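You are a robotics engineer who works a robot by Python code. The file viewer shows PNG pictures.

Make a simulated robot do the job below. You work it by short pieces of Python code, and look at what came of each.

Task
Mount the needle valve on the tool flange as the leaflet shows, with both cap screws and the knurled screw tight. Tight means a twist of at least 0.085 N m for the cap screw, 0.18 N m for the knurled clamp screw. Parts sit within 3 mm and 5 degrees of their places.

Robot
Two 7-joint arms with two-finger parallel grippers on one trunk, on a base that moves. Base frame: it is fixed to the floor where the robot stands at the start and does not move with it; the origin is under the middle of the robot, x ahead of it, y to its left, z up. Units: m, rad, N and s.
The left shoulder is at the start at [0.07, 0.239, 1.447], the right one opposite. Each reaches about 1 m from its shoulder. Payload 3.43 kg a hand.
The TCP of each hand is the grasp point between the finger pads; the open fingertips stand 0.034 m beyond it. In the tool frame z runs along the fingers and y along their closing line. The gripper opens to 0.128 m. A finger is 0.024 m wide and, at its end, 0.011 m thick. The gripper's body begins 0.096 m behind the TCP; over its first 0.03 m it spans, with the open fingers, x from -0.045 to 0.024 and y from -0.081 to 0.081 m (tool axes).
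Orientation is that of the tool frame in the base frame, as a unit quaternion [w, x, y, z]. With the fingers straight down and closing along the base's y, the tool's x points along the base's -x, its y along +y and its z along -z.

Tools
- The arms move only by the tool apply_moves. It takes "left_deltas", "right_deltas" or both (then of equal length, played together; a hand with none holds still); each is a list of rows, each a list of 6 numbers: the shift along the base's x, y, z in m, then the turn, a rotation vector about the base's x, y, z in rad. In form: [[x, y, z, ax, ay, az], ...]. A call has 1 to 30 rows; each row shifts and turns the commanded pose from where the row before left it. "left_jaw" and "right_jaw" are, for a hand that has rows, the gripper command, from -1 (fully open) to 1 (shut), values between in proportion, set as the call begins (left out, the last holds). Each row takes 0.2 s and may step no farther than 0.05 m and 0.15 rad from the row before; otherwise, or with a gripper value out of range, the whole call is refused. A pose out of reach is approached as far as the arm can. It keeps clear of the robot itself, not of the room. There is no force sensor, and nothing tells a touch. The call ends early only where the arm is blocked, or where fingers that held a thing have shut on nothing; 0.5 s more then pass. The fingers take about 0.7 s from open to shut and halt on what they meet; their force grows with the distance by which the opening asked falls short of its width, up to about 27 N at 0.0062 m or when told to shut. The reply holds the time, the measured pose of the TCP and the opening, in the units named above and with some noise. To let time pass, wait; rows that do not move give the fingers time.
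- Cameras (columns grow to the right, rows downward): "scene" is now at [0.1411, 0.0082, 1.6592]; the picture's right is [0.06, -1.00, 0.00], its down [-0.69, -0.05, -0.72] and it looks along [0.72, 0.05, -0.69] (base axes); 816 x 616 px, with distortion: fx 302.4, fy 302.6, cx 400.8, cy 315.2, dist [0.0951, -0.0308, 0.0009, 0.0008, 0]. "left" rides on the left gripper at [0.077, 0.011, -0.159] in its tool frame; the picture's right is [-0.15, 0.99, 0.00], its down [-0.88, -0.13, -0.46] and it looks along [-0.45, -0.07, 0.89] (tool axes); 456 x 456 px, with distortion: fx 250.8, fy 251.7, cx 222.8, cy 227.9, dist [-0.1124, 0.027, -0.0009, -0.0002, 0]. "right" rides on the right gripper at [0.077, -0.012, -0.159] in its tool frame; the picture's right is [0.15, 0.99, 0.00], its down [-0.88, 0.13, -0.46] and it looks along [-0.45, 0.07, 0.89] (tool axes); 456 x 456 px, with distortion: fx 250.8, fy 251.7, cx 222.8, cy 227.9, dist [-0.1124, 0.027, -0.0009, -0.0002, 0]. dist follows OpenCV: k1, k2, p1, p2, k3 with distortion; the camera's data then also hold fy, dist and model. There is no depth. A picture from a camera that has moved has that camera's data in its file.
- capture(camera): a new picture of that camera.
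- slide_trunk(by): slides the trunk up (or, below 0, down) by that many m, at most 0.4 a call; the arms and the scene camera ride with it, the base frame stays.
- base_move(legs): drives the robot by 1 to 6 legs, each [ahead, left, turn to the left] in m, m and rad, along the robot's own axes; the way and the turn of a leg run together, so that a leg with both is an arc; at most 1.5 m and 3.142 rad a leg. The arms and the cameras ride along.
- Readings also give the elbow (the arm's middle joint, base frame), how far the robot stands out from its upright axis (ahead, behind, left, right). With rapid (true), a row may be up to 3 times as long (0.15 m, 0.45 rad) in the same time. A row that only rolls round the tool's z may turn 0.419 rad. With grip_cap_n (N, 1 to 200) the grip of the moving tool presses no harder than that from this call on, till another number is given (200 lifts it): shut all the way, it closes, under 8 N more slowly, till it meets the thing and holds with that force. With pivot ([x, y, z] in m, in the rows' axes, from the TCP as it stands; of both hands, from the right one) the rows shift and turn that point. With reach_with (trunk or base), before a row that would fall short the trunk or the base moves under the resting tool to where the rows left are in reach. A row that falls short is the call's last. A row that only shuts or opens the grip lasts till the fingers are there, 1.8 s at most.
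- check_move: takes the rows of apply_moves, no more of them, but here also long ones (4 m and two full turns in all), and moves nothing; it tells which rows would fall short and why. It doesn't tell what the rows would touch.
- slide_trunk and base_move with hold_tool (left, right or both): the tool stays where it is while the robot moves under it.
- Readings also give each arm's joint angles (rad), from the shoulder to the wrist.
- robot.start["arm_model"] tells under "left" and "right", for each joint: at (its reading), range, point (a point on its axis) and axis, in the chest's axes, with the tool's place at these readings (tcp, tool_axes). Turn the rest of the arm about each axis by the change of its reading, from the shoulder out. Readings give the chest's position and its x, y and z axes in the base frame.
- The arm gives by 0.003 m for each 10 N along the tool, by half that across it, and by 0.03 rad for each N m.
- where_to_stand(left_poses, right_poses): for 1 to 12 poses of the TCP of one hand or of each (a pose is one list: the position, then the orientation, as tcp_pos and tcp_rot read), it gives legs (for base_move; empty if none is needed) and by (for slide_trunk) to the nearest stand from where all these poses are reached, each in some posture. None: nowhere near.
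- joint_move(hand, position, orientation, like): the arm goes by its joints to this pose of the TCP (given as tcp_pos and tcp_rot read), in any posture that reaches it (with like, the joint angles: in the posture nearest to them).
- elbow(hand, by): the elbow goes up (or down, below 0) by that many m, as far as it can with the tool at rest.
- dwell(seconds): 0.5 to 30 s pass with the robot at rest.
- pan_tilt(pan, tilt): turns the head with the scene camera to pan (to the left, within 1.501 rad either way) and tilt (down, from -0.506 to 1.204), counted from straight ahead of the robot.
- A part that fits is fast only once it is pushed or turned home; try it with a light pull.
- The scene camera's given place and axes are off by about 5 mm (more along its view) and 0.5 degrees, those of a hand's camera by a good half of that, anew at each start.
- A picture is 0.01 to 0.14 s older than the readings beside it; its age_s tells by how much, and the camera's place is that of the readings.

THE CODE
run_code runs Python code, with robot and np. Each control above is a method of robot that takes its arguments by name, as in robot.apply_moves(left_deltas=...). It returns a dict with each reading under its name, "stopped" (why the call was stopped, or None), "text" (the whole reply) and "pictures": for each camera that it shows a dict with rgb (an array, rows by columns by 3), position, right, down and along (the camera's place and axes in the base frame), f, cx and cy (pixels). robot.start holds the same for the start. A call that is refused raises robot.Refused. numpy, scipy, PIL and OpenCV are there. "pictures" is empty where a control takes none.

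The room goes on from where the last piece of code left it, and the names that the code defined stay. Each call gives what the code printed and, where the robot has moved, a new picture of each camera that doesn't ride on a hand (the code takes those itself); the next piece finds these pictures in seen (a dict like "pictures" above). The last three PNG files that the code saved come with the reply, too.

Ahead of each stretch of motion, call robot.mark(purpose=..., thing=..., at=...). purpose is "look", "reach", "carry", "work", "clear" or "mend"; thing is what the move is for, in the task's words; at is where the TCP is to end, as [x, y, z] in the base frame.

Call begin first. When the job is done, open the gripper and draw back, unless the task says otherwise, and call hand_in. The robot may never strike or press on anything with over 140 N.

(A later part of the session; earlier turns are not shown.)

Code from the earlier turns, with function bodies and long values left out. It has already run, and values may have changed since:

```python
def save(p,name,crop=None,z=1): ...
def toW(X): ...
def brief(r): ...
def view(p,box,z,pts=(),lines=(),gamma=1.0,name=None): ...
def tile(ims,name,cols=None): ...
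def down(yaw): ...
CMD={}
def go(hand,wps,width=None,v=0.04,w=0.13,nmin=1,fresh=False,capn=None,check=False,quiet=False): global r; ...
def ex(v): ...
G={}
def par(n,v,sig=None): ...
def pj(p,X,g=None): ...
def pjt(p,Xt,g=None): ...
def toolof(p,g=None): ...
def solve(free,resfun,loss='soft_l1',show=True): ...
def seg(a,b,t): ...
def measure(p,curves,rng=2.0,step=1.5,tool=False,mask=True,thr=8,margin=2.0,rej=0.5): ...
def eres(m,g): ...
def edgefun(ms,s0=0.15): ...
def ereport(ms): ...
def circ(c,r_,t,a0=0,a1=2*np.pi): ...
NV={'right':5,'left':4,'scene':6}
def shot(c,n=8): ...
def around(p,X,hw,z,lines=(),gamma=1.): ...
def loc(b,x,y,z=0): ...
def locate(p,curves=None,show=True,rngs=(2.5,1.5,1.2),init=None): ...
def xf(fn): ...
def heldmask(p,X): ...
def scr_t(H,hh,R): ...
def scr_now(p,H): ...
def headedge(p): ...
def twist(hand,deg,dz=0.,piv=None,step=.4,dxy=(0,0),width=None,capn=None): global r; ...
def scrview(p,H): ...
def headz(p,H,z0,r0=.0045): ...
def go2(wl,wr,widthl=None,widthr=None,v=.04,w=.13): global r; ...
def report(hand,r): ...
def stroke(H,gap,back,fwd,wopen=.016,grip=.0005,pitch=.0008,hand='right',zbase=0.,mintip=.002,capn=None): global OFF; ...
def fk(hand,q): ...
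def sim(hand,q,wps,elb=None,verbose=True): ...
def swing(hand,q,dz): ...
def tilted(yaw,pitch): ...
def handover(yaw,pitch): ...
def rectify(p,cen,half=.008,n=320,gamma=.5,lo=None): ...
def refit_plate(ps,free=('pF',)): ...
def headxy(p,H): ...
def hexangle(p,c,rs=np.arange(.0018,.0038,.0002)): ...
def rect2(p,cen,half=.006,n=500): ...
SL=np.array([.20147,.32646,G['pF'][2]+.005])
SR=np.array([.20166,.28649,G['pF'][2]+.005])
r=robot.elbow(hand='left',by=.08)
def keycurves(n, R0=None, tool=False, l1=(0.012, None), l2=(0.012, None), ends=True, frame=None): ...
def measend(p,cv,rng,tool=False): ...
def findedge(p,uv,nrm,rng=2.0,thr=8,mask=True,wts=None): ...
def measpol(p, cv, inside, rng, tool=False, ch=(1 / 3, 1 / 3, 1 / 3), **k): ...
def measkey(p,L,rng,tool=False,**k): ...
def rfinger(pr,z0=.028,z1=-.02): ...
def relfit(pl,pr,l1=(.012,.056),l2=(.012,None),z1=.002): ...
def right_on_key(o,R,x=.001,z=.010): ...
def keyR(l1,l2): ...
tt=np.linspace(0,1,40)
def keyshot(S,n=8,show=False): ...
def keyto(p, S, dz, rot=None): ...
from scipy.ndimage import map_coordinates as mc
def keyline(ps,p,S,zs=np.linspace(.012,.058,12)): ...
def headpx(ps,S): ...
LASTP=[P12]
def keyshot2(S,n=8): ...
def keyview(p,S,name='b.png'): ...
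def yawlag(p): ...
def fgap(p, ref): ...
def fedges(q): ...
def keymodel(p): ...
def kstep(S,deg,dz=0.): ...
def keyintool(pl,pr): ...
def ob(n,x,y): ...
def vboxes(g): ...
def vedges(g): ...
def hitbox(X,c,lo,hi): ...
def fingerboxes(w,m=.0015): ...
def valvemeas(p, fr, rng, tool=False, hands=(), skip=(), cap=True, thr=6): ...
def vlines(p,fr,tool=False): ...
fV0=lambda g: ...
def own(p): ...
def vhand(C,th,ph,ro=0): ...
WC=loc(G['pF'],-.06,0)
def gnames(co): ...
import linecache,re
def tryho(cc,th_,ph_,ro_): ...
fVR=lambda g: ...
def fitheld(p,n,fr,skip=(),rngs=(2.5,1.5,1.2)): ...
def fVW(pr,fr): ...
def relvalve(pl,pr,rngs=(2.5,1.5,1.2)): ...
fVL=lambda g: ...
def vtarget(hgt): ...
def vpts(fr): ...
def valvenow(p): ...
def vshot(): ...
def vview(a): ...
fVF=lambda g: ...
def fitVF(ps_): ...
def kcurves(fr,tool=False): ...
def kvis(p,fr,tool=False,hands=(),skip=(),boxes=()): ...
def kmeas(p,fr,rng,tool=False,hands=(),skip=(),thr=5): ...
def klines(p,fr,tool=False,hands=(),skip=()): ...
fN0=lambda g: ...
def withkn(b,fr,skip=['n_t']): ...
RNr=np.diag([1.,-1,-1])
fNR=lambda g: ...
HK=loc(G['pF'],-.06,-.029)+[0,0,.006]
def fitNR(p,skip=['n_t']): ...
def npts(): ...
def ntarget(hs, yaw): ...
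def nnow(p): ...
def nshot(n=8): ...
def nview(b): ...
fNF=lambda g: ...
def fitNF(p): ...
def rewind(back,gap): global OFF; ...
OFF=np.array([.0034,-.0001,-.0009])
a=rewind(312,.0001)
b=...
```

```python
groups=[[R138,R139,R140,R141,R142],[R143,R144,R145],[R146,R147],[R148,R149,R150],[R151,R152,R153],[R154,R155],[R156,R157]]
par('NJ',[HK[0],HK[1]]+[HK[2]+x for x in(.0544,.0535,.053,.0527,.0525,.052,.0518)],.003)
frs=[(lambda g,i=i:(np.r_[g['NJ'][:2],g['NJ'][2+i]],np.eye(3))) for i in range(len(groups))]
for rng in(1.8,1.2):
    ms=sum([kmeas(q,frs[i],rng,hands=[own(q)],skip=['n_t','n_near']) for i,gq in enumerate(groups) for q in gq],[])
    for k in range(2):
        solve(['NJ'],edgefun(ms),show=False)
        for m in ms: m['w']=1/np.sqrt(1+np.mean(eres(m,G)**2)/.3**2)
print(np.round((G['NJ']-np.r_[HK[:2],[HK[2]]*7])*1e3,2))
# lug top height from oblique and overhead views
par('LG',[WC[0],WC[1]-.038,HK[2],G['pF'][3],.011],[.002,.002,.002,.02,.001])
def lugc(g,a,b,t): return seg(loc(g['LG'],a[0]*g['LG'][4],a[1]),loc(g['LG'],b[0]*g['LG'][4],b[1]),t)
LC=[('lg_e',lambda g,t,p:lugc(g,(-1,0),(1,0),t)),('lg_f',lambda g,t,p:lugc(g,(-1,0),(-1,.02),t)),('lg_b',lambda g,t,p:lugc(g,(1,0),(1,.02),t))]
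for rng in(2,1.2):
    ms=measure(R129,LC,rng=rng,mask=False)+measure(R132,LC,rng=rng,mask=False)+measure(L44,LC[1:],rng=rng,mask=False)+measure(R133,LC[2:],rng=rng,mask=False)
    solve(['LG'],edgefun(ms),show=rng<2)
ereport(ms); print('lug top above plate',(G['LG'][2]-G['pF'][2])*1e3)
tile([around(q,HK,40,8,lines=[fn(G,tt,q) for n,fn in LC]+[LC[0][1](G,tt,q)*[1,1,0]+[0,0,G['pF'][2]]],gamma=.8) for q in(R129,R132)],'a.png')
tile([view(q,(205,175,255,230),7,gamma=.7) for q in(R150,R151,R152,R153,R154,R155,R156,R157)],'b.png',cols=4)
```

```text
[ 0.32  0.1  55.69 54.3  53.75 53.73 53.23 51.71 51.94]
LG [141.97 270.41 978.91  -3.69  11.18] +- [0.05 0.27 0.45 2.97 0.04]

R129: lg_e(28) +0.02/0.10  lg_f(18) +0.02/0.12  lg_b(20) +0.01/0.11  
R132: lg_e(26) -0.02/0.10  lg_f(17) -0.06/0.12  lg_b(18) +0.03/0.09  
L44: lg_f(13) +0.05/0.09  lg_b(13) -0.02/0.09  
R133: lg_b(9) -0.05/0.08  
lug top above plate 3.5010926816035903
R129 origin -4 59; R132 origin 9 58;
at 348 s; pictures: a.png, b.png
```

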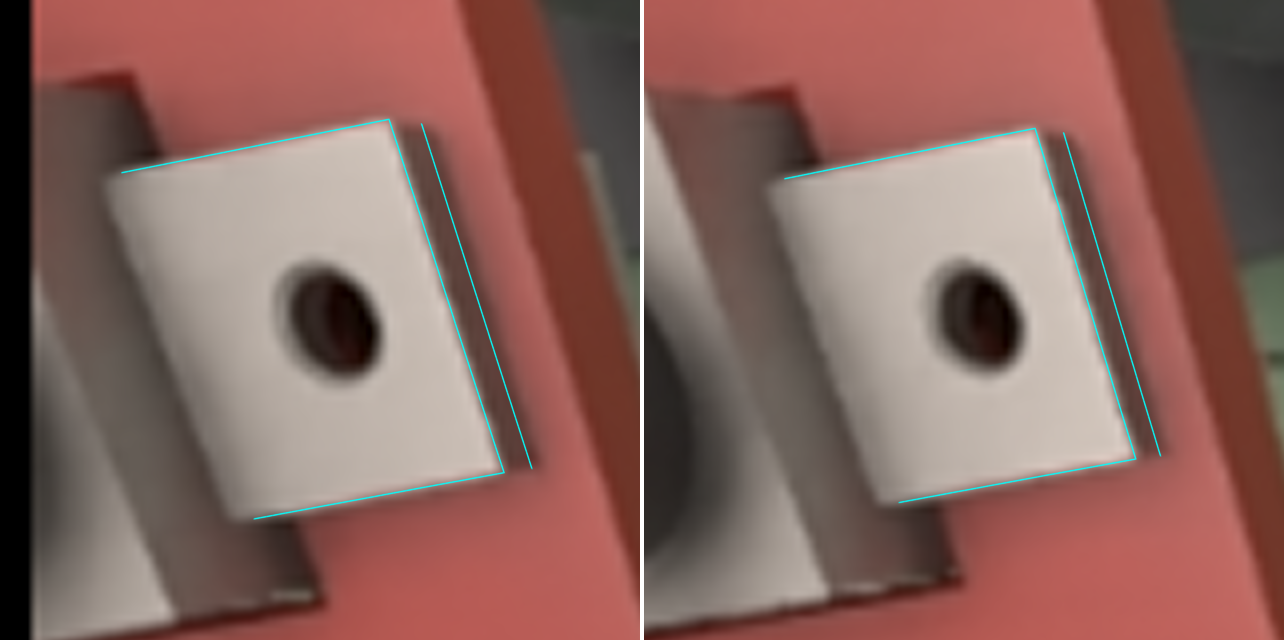

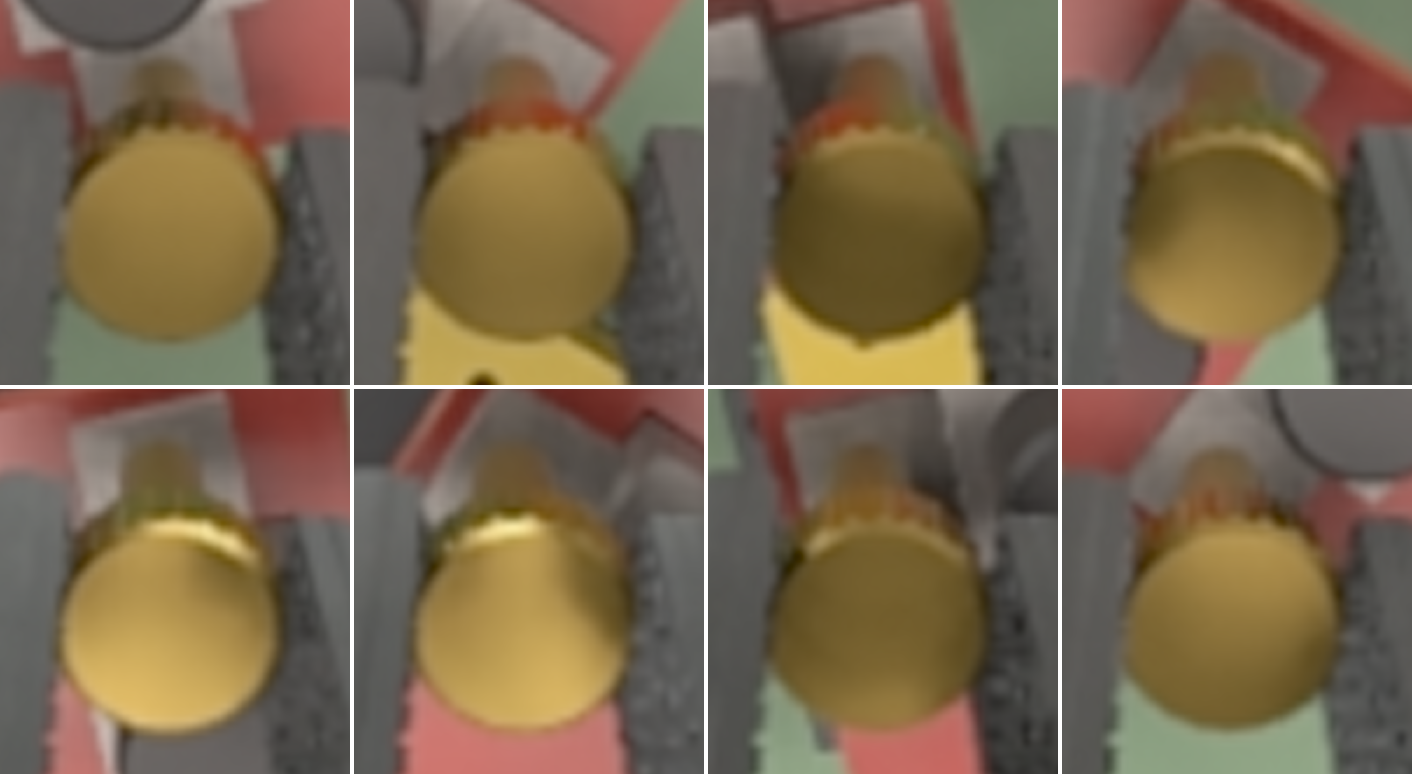

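```python
OFF=np.array([.0035,-.0004,0.])
a=rewind(310,-.0012)
for dg in(62,62,62,62,62):
    twist('right',-dg,dz=-.0008*dg/360,step=.3)
    b=nshot(); print('adv',round((toolof(a)[0]-toolof(b)[0])[2]*1e3,2))
    if yawlag(b)>.7: break
fitNF(b)
tile([view(globals()['R%d'%i],(205,175,255,230),7,gamma=.7) for i in range(int(a['name'][1:])-1,NV['right']+1)],'b.png',cols=4)
```

```text
right t=348.1 stop=None T=[0.1419 0.2789 1.0544] err_mm=[3.6  0.19 1.1 ] rot_mrad=[-3.9 -4.8 -3.8] w=0.0355 q=[2.107, -0.017, -2.101, 1.918, 1.981, -0.93, 2.745] elb=[ 0.13 -0.    1.48]
right t=351.6 stop=None T=[0.1407 0.2798 1.0536] err_mm=[2.27 1.09 0.36] rot_mrad=[-4.1  0.9  3.3] w=0.0355 q=[1.74, 0.106, -1.705, 1.915, 1.686, -1.398, -2.538] elb=[ 0.18 -0.06  1.34]
shot R158
R158 tcp [ 141.7   278.86 1054.24] tip [ 141.63  279.16 1020.24] +- [0.08 0.15 0.17] tilt [-0.12  0.51] yaw -111.89 vs cmd [3.29 0.15 0.96]
>>> head [ 0.53 -0.23 52.68] tilt [0.8 3.3]
right t=352.2 stop=None T=[0.1423 0.2799 1.0551] err_mm=[3.77 1.54 2.47] rot_mrad=[-7.8 -1.4 -4.7] w=0.0248 q=[1.742, 0.108, -1.705, 1.916, 1.686, -1.398, -2.531] elb=[ 0.18 -0.06  1.34]
shot R159
R159 tcp [ 142.53  278.66 1054.01] tip [ 142.48  278.87 1020.01] +- [0.08 0.14 0.17] tilt [-0.09  0.35] yaw -112.21 vs cmd [3.97 0.33 1.4 ]
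>>> top [ 0.57  0.01 52.22] shoulder z -0.55 tip [  0.15  -0.11 -10.05] w 0.0248 lag -0.09
right t=353.8 stop=None T=[0.1423 0.2785 1.0539] err_mm=[3.74 0.18 1.42] rot_mrad=[-3.1  2.  -3.6] w=0.0248 q=[1.778, 0.103, -1.749, 1.913, 1.712, -1.349, -1.459] elb=[ 0.17 -0.05  1.36]
shot R160
R160 tcp [ 142.52  278.49 1054.05] tip [ 142.4   278.67 1020.05] +- [0.07 0.07 0.13] tilt [-0.21  0.32] yaw -174.11 vs cmd [3.96 0.16 1.58]
>>> top [ 0.31  0.2  52.26] shoulder z -0.5 tip [ -0.51   0.6  -10.  ] w 0.0248 lag 0.01
adv -0.04
right t=355.4 stop=None T=[0.1411 0.2762 1.0544] err_mm=[ 2.5  -2.16  2.05] rot_mrad=[ 0.9 -0.2 -6.3] w=0.0248 q=[1.831, 0.096, -1.806, 1.92, 1.742, -1.276, -0.38] elb=[ 0.17 -0.05  1.38]
shot R161
R161 tcp [ 142.15  277.89 1053.64] tip [ 142.1   278.32 1019.65] +- [0.11 0.18 0.21] tilt [-0.09  0.73] yaw 123.72 vs cmd [ 3.59 -0.44  1.32]
>>> top [ 0.23  0.12 51.86] shoulder z -0.89 tip [ -0.1    1.47 -10.39] w 0.0248 lag -0.16
adv 0.36
right t=357.0 stop=None T=[0.1405 0.2782 1.0545] err_mm=[ 1.9  -0.16  2.33] rot_mrad=[-0.8 -4.4 -0.8] w=0.0248 q=[1.901, 0.073, -1.883, 1.922, 1.791, -1.187, 0.681] elb=[ 0.16 -0.04  1.41]
shot R162
R162 tcp [ 141.31  277.71 1053.66] tip [ 141.43  278.11 1019.66] +- [0.1  0.12 0.15] tilt [0.2  0.67] yaw 62.06 vs cmd [ 2.75 -0.62  1.47]
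>>> top [-0.08 -0.12 51.88] shoulder z -0.88 tip [  0.52   1.08 -10.37] w 0.0248 lag 0.18
adv 0.35
right t=358.6 stop=None T=[0.1426 0.2774 1.0526] err_mm=[ 4.07 -0.91  0.52] rot_mrad=[-0.3 -3.1  4.6] w=0.0249 q=[1.986, 0.044, -1.974, 1.92, 1.862, -1.079, 1.723] elb=[ 0.15 -0.03  1.44]
shot R163
R163 tcp [ 142.56  278.44 1053.13] tip [ 142.5   278.81 1019.14] +- [0.21 0.11 0.14] tilt [-0.09  0.62] yaw 0.2 vs cmd [4.   0.11 1.08]
>>> top [ 1.24  0.19 51.35] shoulder z -1.42 tip [  1.73   0.75 -10.92] w 0.0249 lag 0.31
adv 0.87
right t=360.2 stop=None T=[0.142  0.279  1.0524] err_mm=[3.45 0.63 0.52] rot_mrad=[-4.9 -2.4  6.8] w=0.0251 q=[2.091, -0.012, -2.087, 1.916, 1.967, -0.948, 2.744] elb=[ 0.13 -0.01  1.47]
shot R164
R164 tcp [ 142.15  279.14 1052.92] tip [ 142.08  279.34 1018.92] +- [0.2  0.09 0.15] tilt [-0.12  0.34] yaw -61.59 vs cmd [3.59 0.81 1.01]
>>> top [ 0.54  0.45 51.13] shoulder z -1.64 tip [  0.59   0.24 -11.14] w 0.0251 lag 0.53
adv 1.09
>>> head [ 0.8  -0.07 51.06] tilt [-1.   1.9]
at 360 s; pictures: scene, b.png
```

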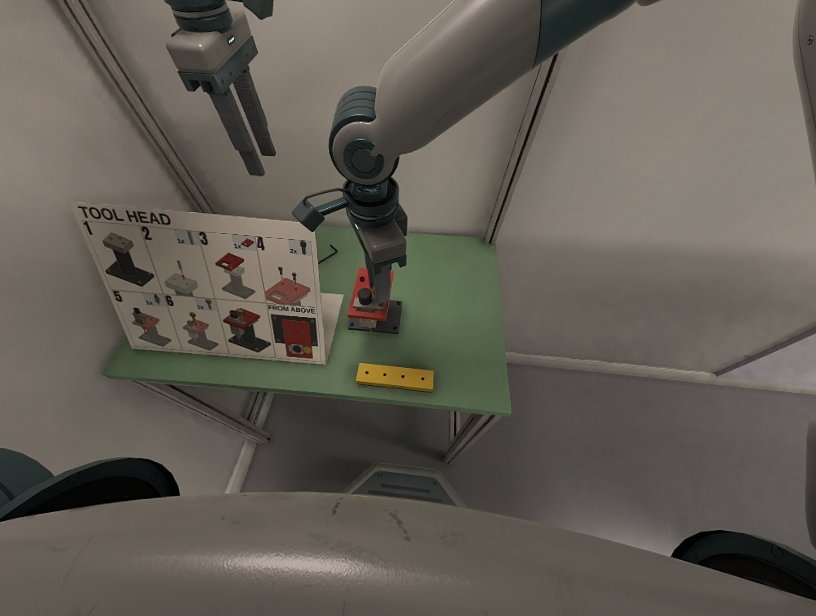

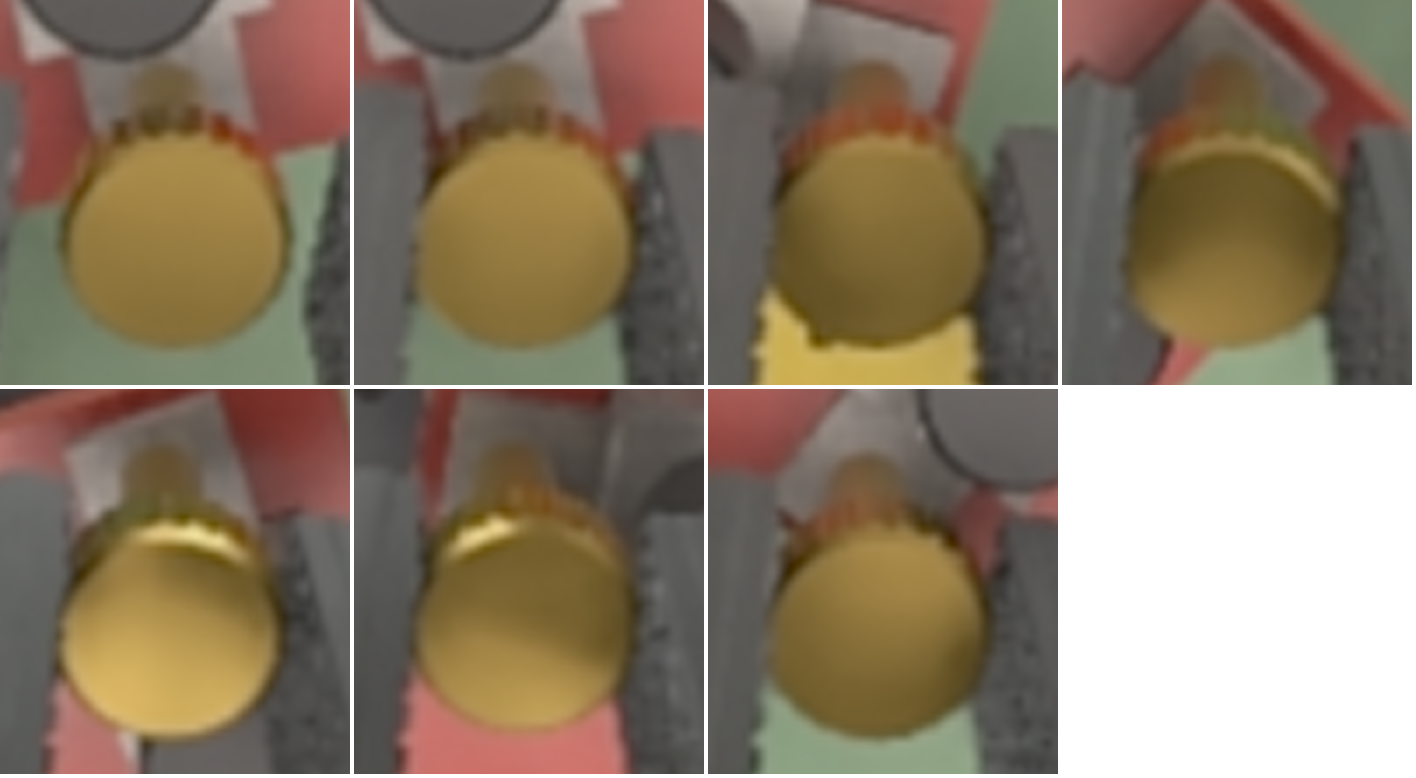

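```python
def knurl(p,z=-.0035):
    # profile along the near side of the head, azimuth in tool axes
    par('NK',[0,0,.021,0,0],[.002,.001,.002,1e-4,1e-4]); fr=lambda g:(g['NK'][:3],RNr)
    for rng in(2,1.2):
        ms=kmeas(p,fr,rng,tool=True,hands=[(np.zeros(3),np.eye(3),p['w'])],skip=['n_t','n_s']); solve(['NK'],edgefun(ms),show=False)
    o=G['NK'][:3].copy()
    if p['w']<.027: o[1]=0
    az=np.radians(np.arange(-55,40,1.)); prof=0
    for dz in(-.001,0,.001,.002):
        uv=pjt(p,o+np.stack([.0128*np.cos(az),.0128*np.sin(az),0*az-z+dz],-1)); prof=prof+mc(np.log(p['img']@np.array([.4,.5,.1])+5),[uv[:,1],uv[:,0]],order=3)
    from scipy.ndimage import gaussian_filter1d as gf
    return az,(prof-gf(prof,6))*np.hanning(len(az))
KN={}
for i in range(150,165): KN[i]=knurl(globals()['R%d'%i])
ns=np.arange(14,50); spec=np.mean([[abs((pr*np.exp(-1j*n*az)).sum()) for n in ns] for az,pr in KN.values()],0); NK=ns[spec.argmax()]; print('ridges',NK,np.round(spec,1))
def kphase(i,n=24):
    if i not in KN: KN[i]=knurl(globals()['R%d'%i])
    az,pr=KN[i]; z=(pr*np.exp(-1j*n*az)).sum(); return round(-np.degrees(np.angle(z))/n,1),round(abs(z),1)
print([(i,)+tuple(map(float,kphase(i))) for i in range(150,165)])
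twist('right',-7,step=.1); b=nshot(); print(kphase(NV['right']))
tile([view(q,(205,175,255,230),12,gamma=.7) for q in(R164,b)],'b.png')
```

```text
ridges 22 [1.7 2.1 2.7 3.6 4.7 5.7 6.6 7.2 7.3 6.9 6.1 5.1 4.  3.  2.3 1.7 1.5 1.5 1.3 1.2 1.2 1.2 1.2 1.1 1.  0.9 0.8 0.7 0.6 0.6 0.6 0.6 0.5 0.5 0.4 0.4]
[(150, -5.7, 9.7), (151, -5.6, 5.3), (152, -6.3, 2.8), (153, -6.2, 4.7), (154, -4.2, 7.9), (155, -5.8, 7.0), (156, -5.9, 4.8), (157, -6.4, 7.7), (158, 3.0, 9.4), (159, 4.1, 5.2), (160, 4.3, 3.5), (161, 4.2, 4.2), (162, 5.6, 9.1), (163, 5.6, 4.9), (164, 5.5, 6.0)]
right t=361.4 stop=None T=[0.1413 0.2792 1.0529] err_mm=[2.77 0.83 0.95] rot_mrad=[-4.4  2.5  3.5] w=0.025 q=[2.101, -0.017, -2.1, 1.915, 1.984, -0.934, 2.857] elb=[ 0.13 -0.01  1.48]
shot R165
R165 tcp [ 142.54  278.47 1052.46] tip [ 142.35  278.69 1018.46] +- [0.2  0.29 0.17] tilt [-0.32  0.37] yaw -68.67 vs cmd [3.98 0.14 0.55]
>>> top [ 0.81 -0.23 50.67] shoulder z -2.09 tip [  0.57  -0.41 -11.59] w 0.025 lag 0.45
(np.float64(-1.7), np.float64(8.3))
at 361 s; pictures: scene, b.png
```

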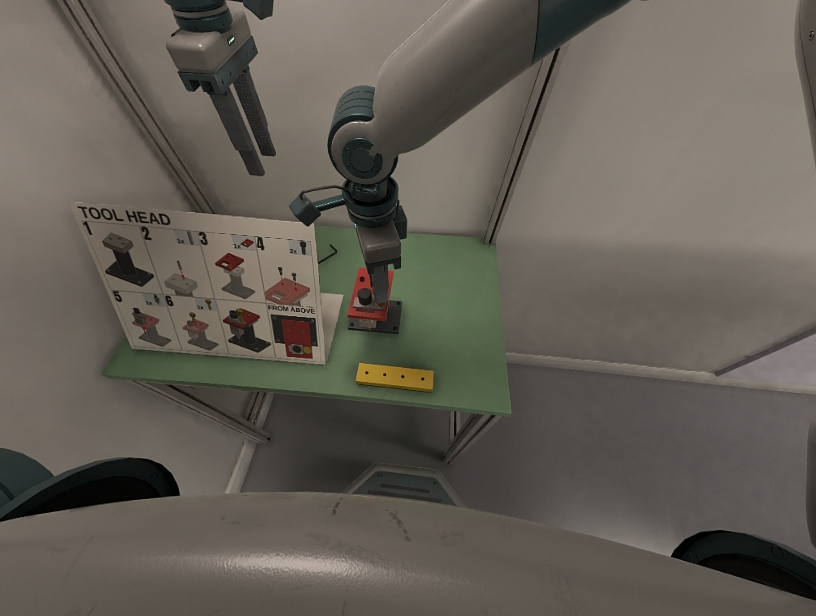

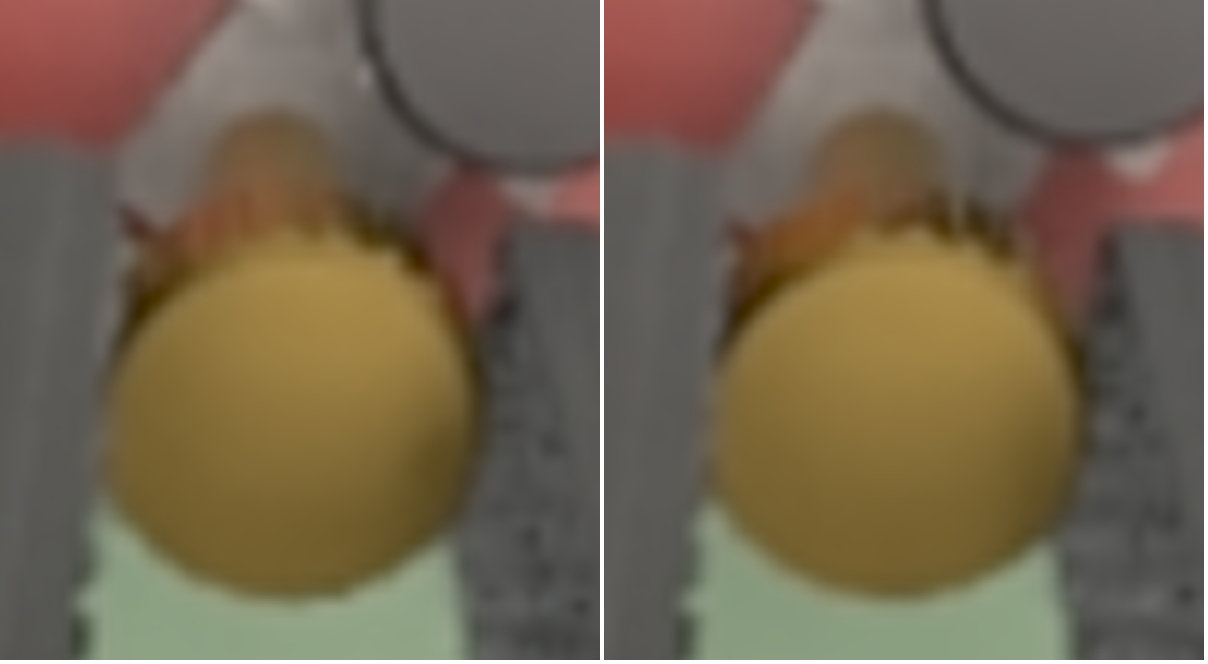

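```python
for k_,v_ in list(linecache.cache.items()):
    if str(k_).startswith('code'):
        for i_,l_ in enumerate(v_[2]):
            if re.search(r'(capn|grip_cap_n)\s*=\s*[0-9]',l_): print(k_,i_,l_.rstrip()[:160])
c=CMD['right'][0]; go('right',[(c+[0,0,.0065],None)],v=.003)
b=nshot(); print(kphase(NV['right']),G['NK'])
```

```text
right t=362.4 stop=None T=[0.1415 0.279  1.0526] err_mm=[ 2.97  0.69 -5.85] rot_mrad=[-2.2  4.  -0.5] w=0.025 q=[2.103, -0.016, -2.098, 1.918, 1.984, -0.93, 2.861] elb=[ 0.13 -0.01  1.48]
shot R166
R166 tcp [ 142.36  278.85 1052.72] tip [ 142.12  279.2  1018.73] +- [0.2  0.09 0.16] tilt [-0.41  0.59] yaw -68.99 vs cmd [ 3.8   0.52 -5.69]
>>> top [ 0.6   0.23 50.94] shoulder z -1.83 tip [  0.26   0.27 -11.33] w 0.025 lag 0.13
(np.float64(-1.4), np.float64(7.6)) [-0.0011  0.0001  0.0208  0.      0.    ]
at 362 s; pictures: scene
```

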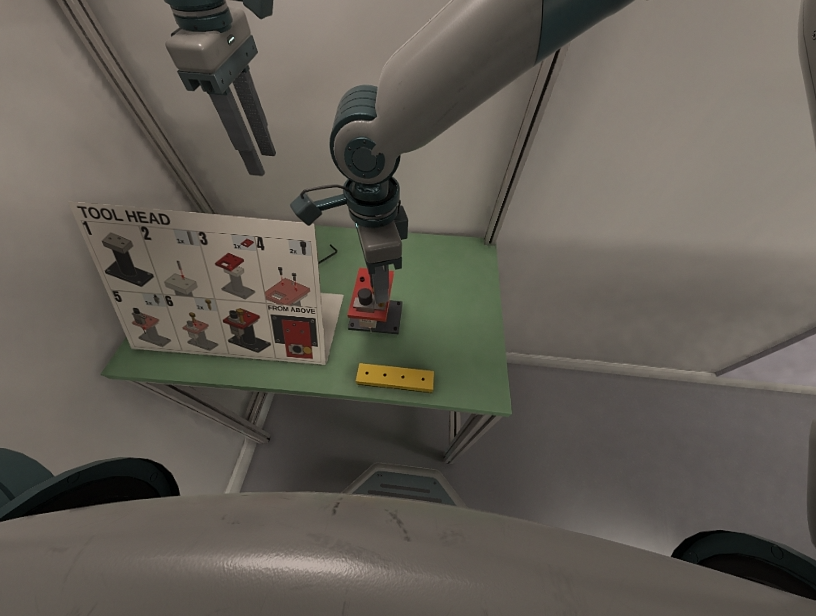

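```python
PARKR=np.array([.17,.12,1.16])
robot.mark(purpose='clear',thing='knurled clamp screw',at=list(toW(PARKR)))
go('right',[(None,None)],width=.05)
b0=shot('right',6); heldmask(b0,npts()); locate(b0,show=False); print(yawlag(b0))
c=CMD['right'][0]
go('right',[(c+[0,0,.04],None),(PARKR,down(0))],v=.03)
brief(r)
b=shot('right',10); locate(b); a=shot('left',10); ps=shot('scene',12); locate(ps,init=LASTP[0])
save(b,'a.png',z=2); save(a,'b.png',z=2); save(ps,'c.png',crop=(290,210,530,430),z=5)
```

```text
right t=363.4 stop=None T=[0.141  0.2778 1.0603] err_mm=[ 2.46 -0.55  1.92] rot_mrad=[-2.8 -2.4 -0.2] w=0.0495 q=[2.112, -0.01, -2.093, 1.92, 1.988, -0.937, 2.861] elb=[ 0.13 -0.01  1.48]
shot R167
R167 tcp [ 142.65  278.19 1059.2 ] tip [ 142.66  278.57 1025.21] +- [0.2  0.09 0.17] tilt [0.01 0.65] yaw -69.05 vs cmd [ 4.09 -0.14  0.79]
0.06276300794661438
right t=366.3 stop=None T=[0.1728 0.12   1.1607] err_mm=[ 2.78 -0.01  0.67] rot_mrad=[ 4.6 -2.2 -6. ] w=0.0495 q=[2.122, 0.457, -1.901, 2.046, 1.983, -1.295, 1.459] elb=[ 0.1  -0.2   1.48]
t 366.3 stopped None out [0.689, 0.299, 0.602, 0.475] base [-0.3202  0.1952] 0.0002 chest z 1.2771
  left [0.3025 0.5012 1.1796] w 0.0478 q [2.133, 0.766, -2.053, 1.658, -1.185, 1.471, -0.81] elbow [0.0323 0.7125 1.4416]
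  right [0.1725 0.1208 1.1615] w 0.0495 q [2.122, 0.457, -1.901, 2.046, 1.983, -1.295, 1.459] elbow [ 0.0997 -0.2045  1.4752]
shot R168

R168: tray_f(60) +0.26/0.30  tray_l(14) +0.08/0.10  bp_fs(21) -0.05/0.13  bp_bs(18) +0.05/0.16  bp_rs(28) -0.10/0.09  bf(132) -0.06/0.27  br(92) -0.04/0.16  lf_r(9) +0.08/0.22  lf_b(7) -0.15/0.09  pF_ol(35) -0.11/0.11  pF_ob(26) -0.07/0.10  pF_or(49) +0.01/0.17  pF_ors(52) -0.02/0.19  
v [ 0.83  0.59  0.31  0.08  0.1  -0.33]
R168 tcp [ 173.25  120.82 1160.55] tip [ 173.33  120.99 1126.55] +- [0.3  0.23 0.19] tilt [0.12 0.28] yaw -0.35 vs cmd [3.25 0.82 0.55]
shot L45
shot P32

P32: tray_f(49) +0.03/0.19  tray_l(9) -0.04/0.11  tray_b(47) -0.05/0.19  tray_r(9) -0.04/0.07  bp_fs(21) -0.18/0.13  bp_bs(6) +0.01/0.11  br(26) -0.03/0.14  pF_of(23) +0.06/0.18  pF_ol(22) +0.04/0.09  pF_ob(20) -0.03/0.09
at 366 s; pictures: scene, a.png, b.png, c.png
```

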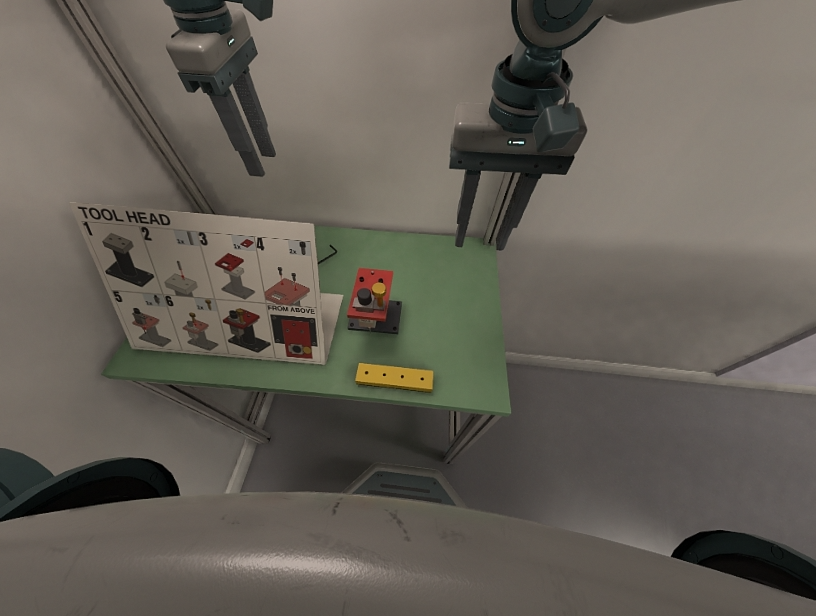

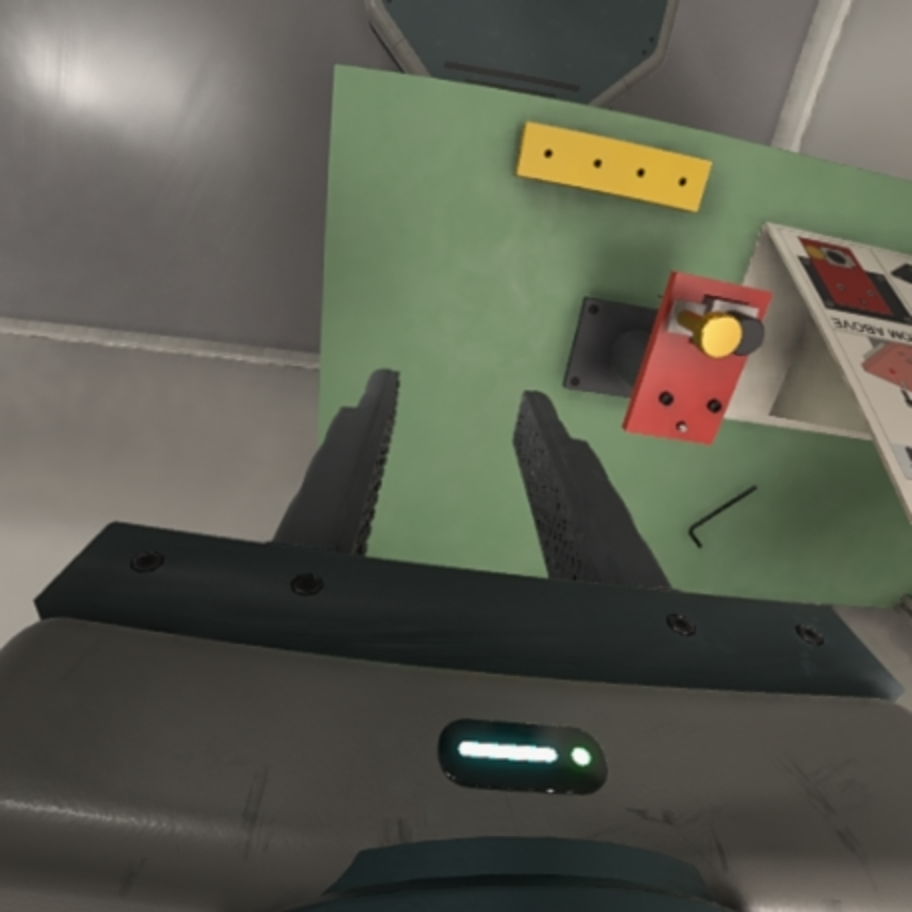

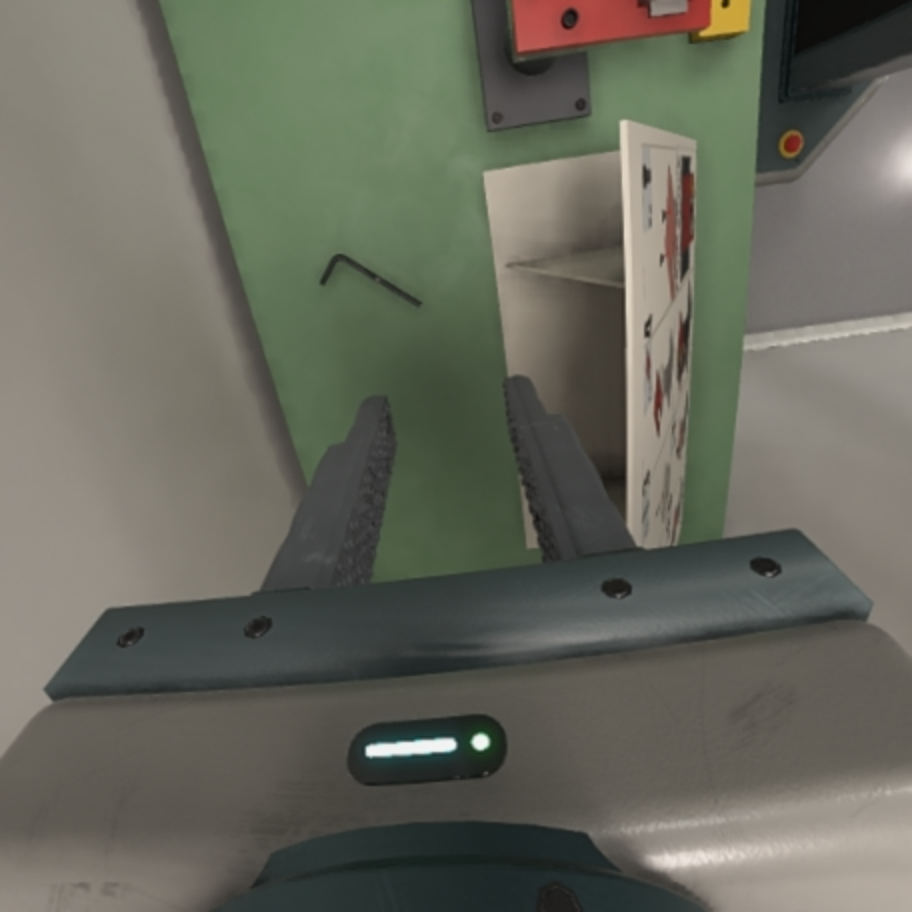

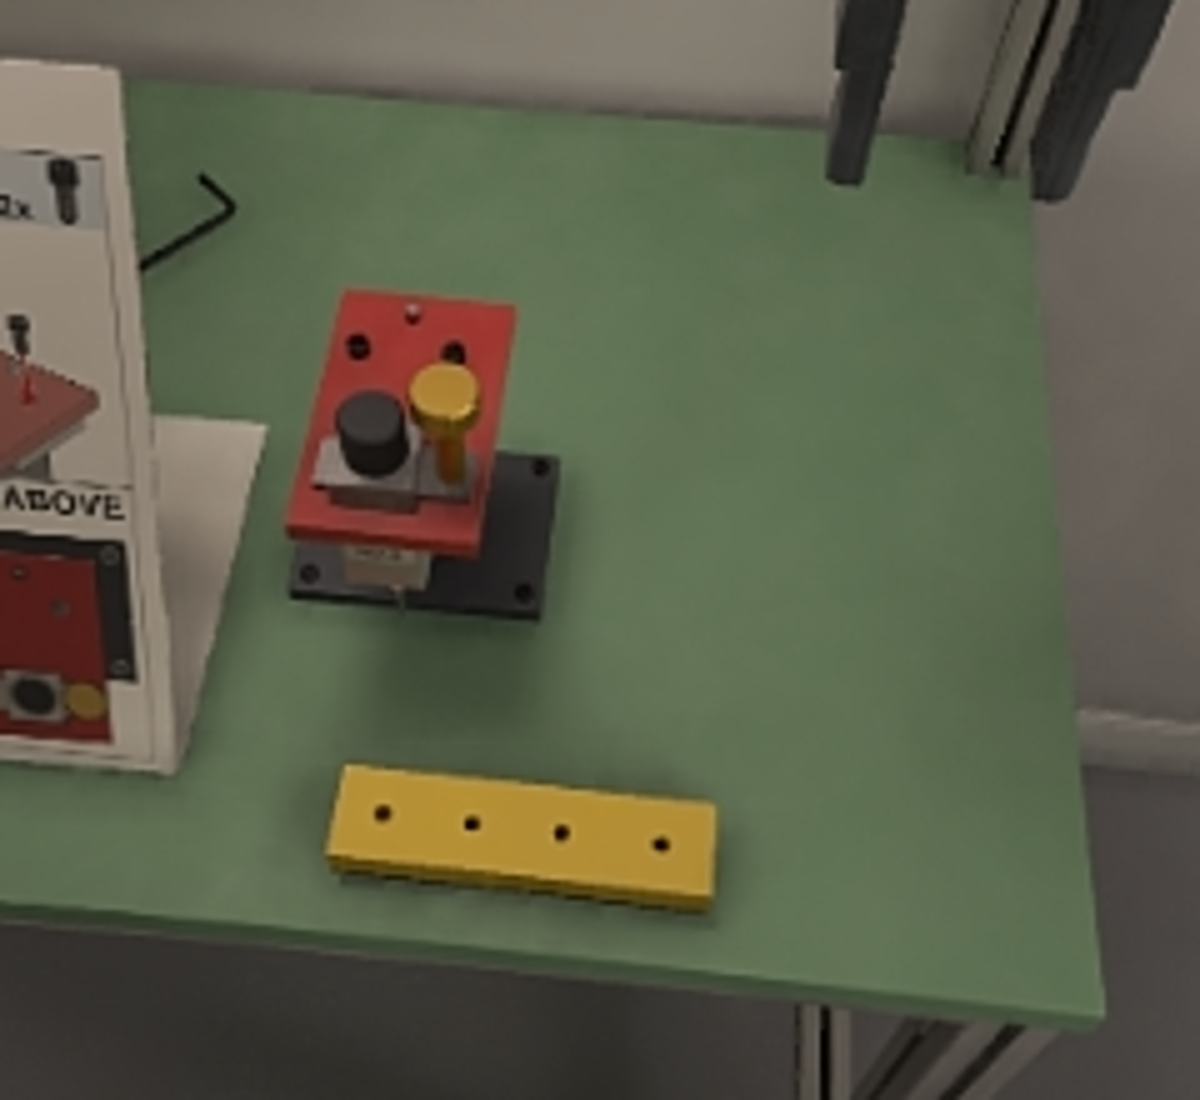

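```python
fitVF([R158,R166,R167])
par('NF',list(HK+[0,0,.052])+[0,0],[.0007,.0007,.002,.005,.005])
for rng in(2,1.2):
    ms=sum([kmeas(q,fNF,rng,hands=[] if q['cam']=='scene' else [own(q)],skip=['n_t']) for q in(R168,P32,R167,R163)],[])
    for k in range(2):
        solve(['NF'],edgefun(ms),show=False)
        for m in ms: m['w']=1/np.sqrt(1+np.mean(eres(m,G)**2)/.3**2)
print('knurled xy off',np.round((G['NF'][:2]-HK[:2])*1e3,2),'shoulder above plate',round((G['NF'][2]-G['ND'][4]-G['pF'][2])*1e3,2),'tilt deg',np.round(np.degrees(G['NF'][3:]),2))
hl_=[circ(S-[0,0,dz],.00425,tt) for S in(SL,SR) for dz in(0,.005)]
X0=np.array([.175,.305,.99]); ims=[]
for q,hw in((R168,52),(P32,36)):
    u,v=pj(q,X0)[0]; bx=(u-hw,v-hw,u+hw,v+hw)
    ims+=[view(q,bx,360/hw,gamma=.75),view(q,bx,360/hw,gamma=.75,lines=[pj(q,x) for x in hl_]+klines(q,fNF,skip=['n_t']))]
tile(ims,'a.png',cols=2)
```

```text
R158: v_tx+(26) -0.10/0.09  v_ty+(24) -0.02/0.23  v_tx-(17) -0.02/0.09  v_LTx-(7) +0.24/0.06  v_ct(22) -0.13/0.13  
R166: v_tx+(7) -0.20/0.05  v_ty+(22) +0.04/0.26  v_LTx+(5) -0.13/0.21  v_tx-(28) +0.24/0.08  v_ty-(3) +0.44/0.14  v_ct(26) -0.10/0.28  
R167: v_tx+(6) -0.06/0.03  v_ty+(23) -0.04/0.29  v_LTx+(4) -0.29/0.24  v_tx-(26) +0.39/0.06  v_ct(26) -0.12/0.14  
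valve off [ 0.3  -0.    1.09 11.68  6.25 -2.67]
knurled xy off [0.32 0.04] shoulder above plate 5.17 tilt deg [0.26 0.04]
at 366 s; pictures: a.png
```

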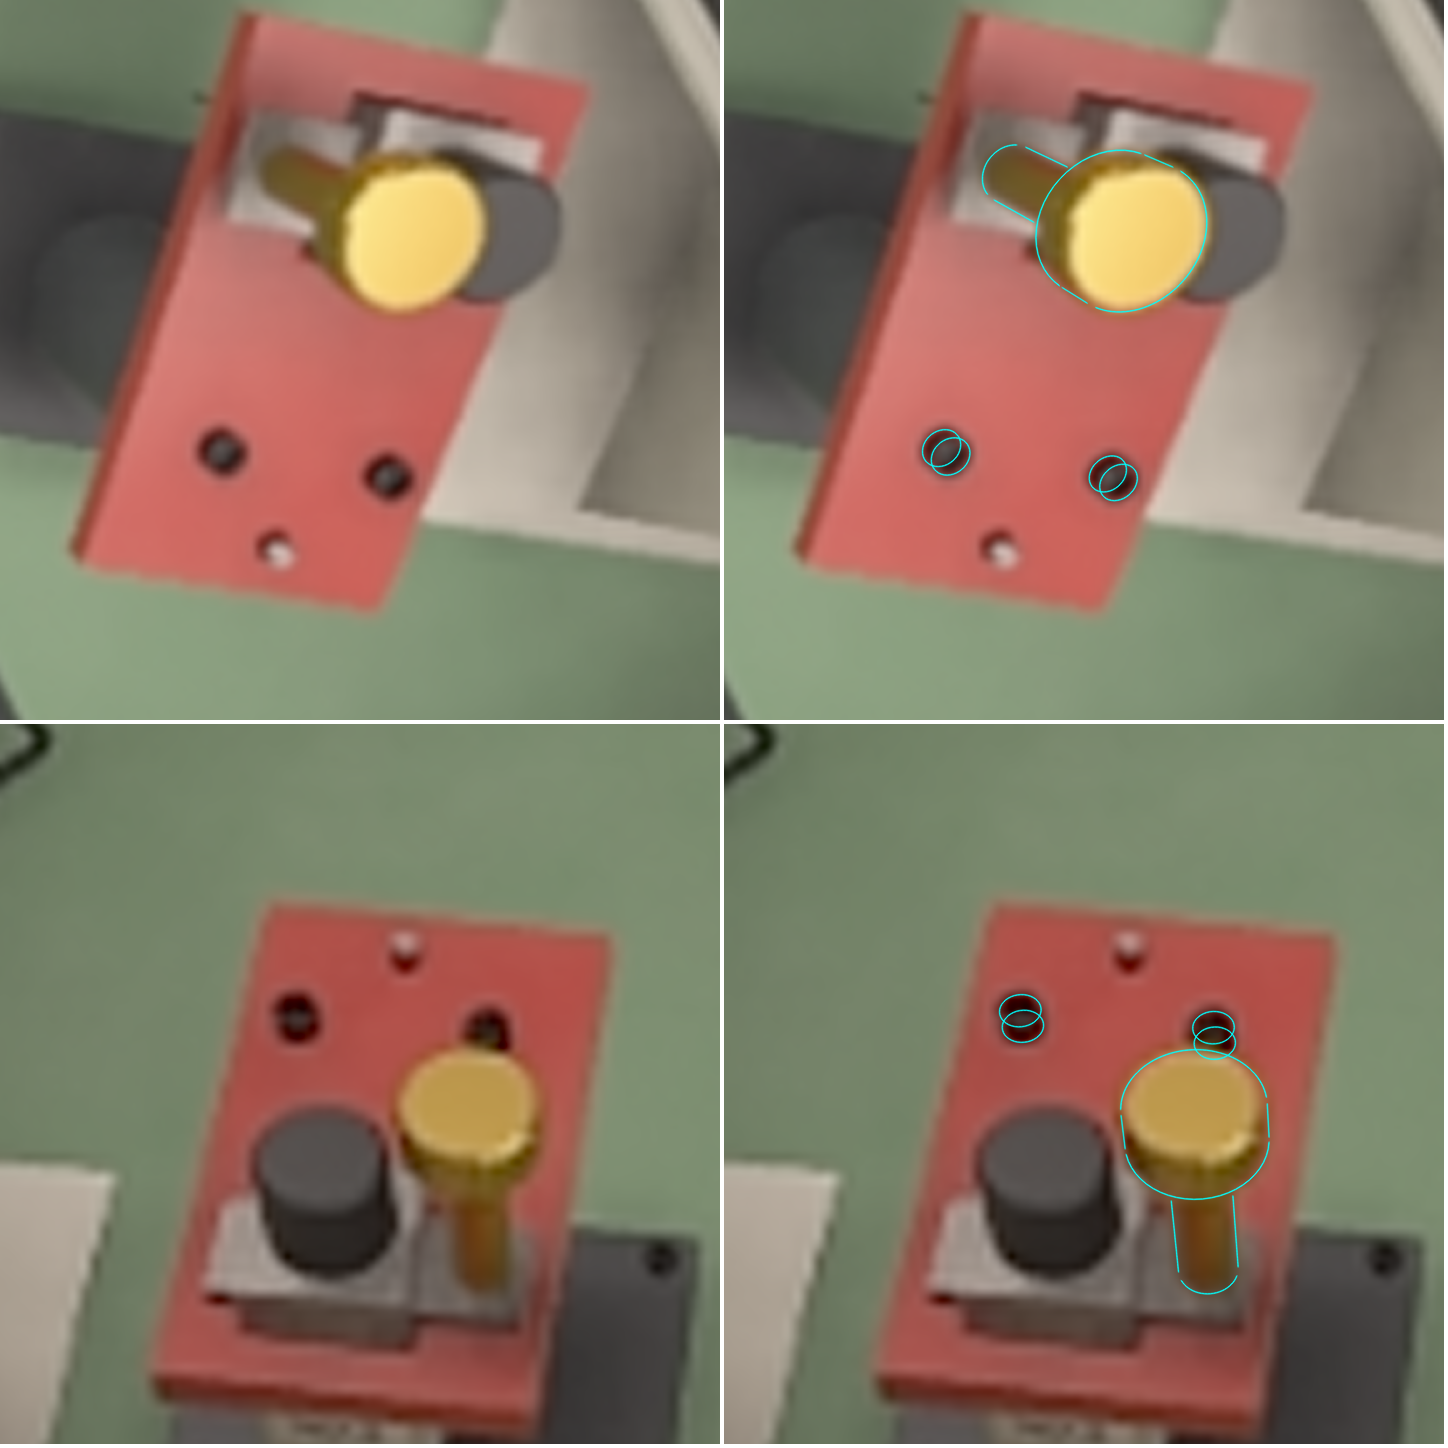

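Request:
hand_in()

```text
Handed in.
```

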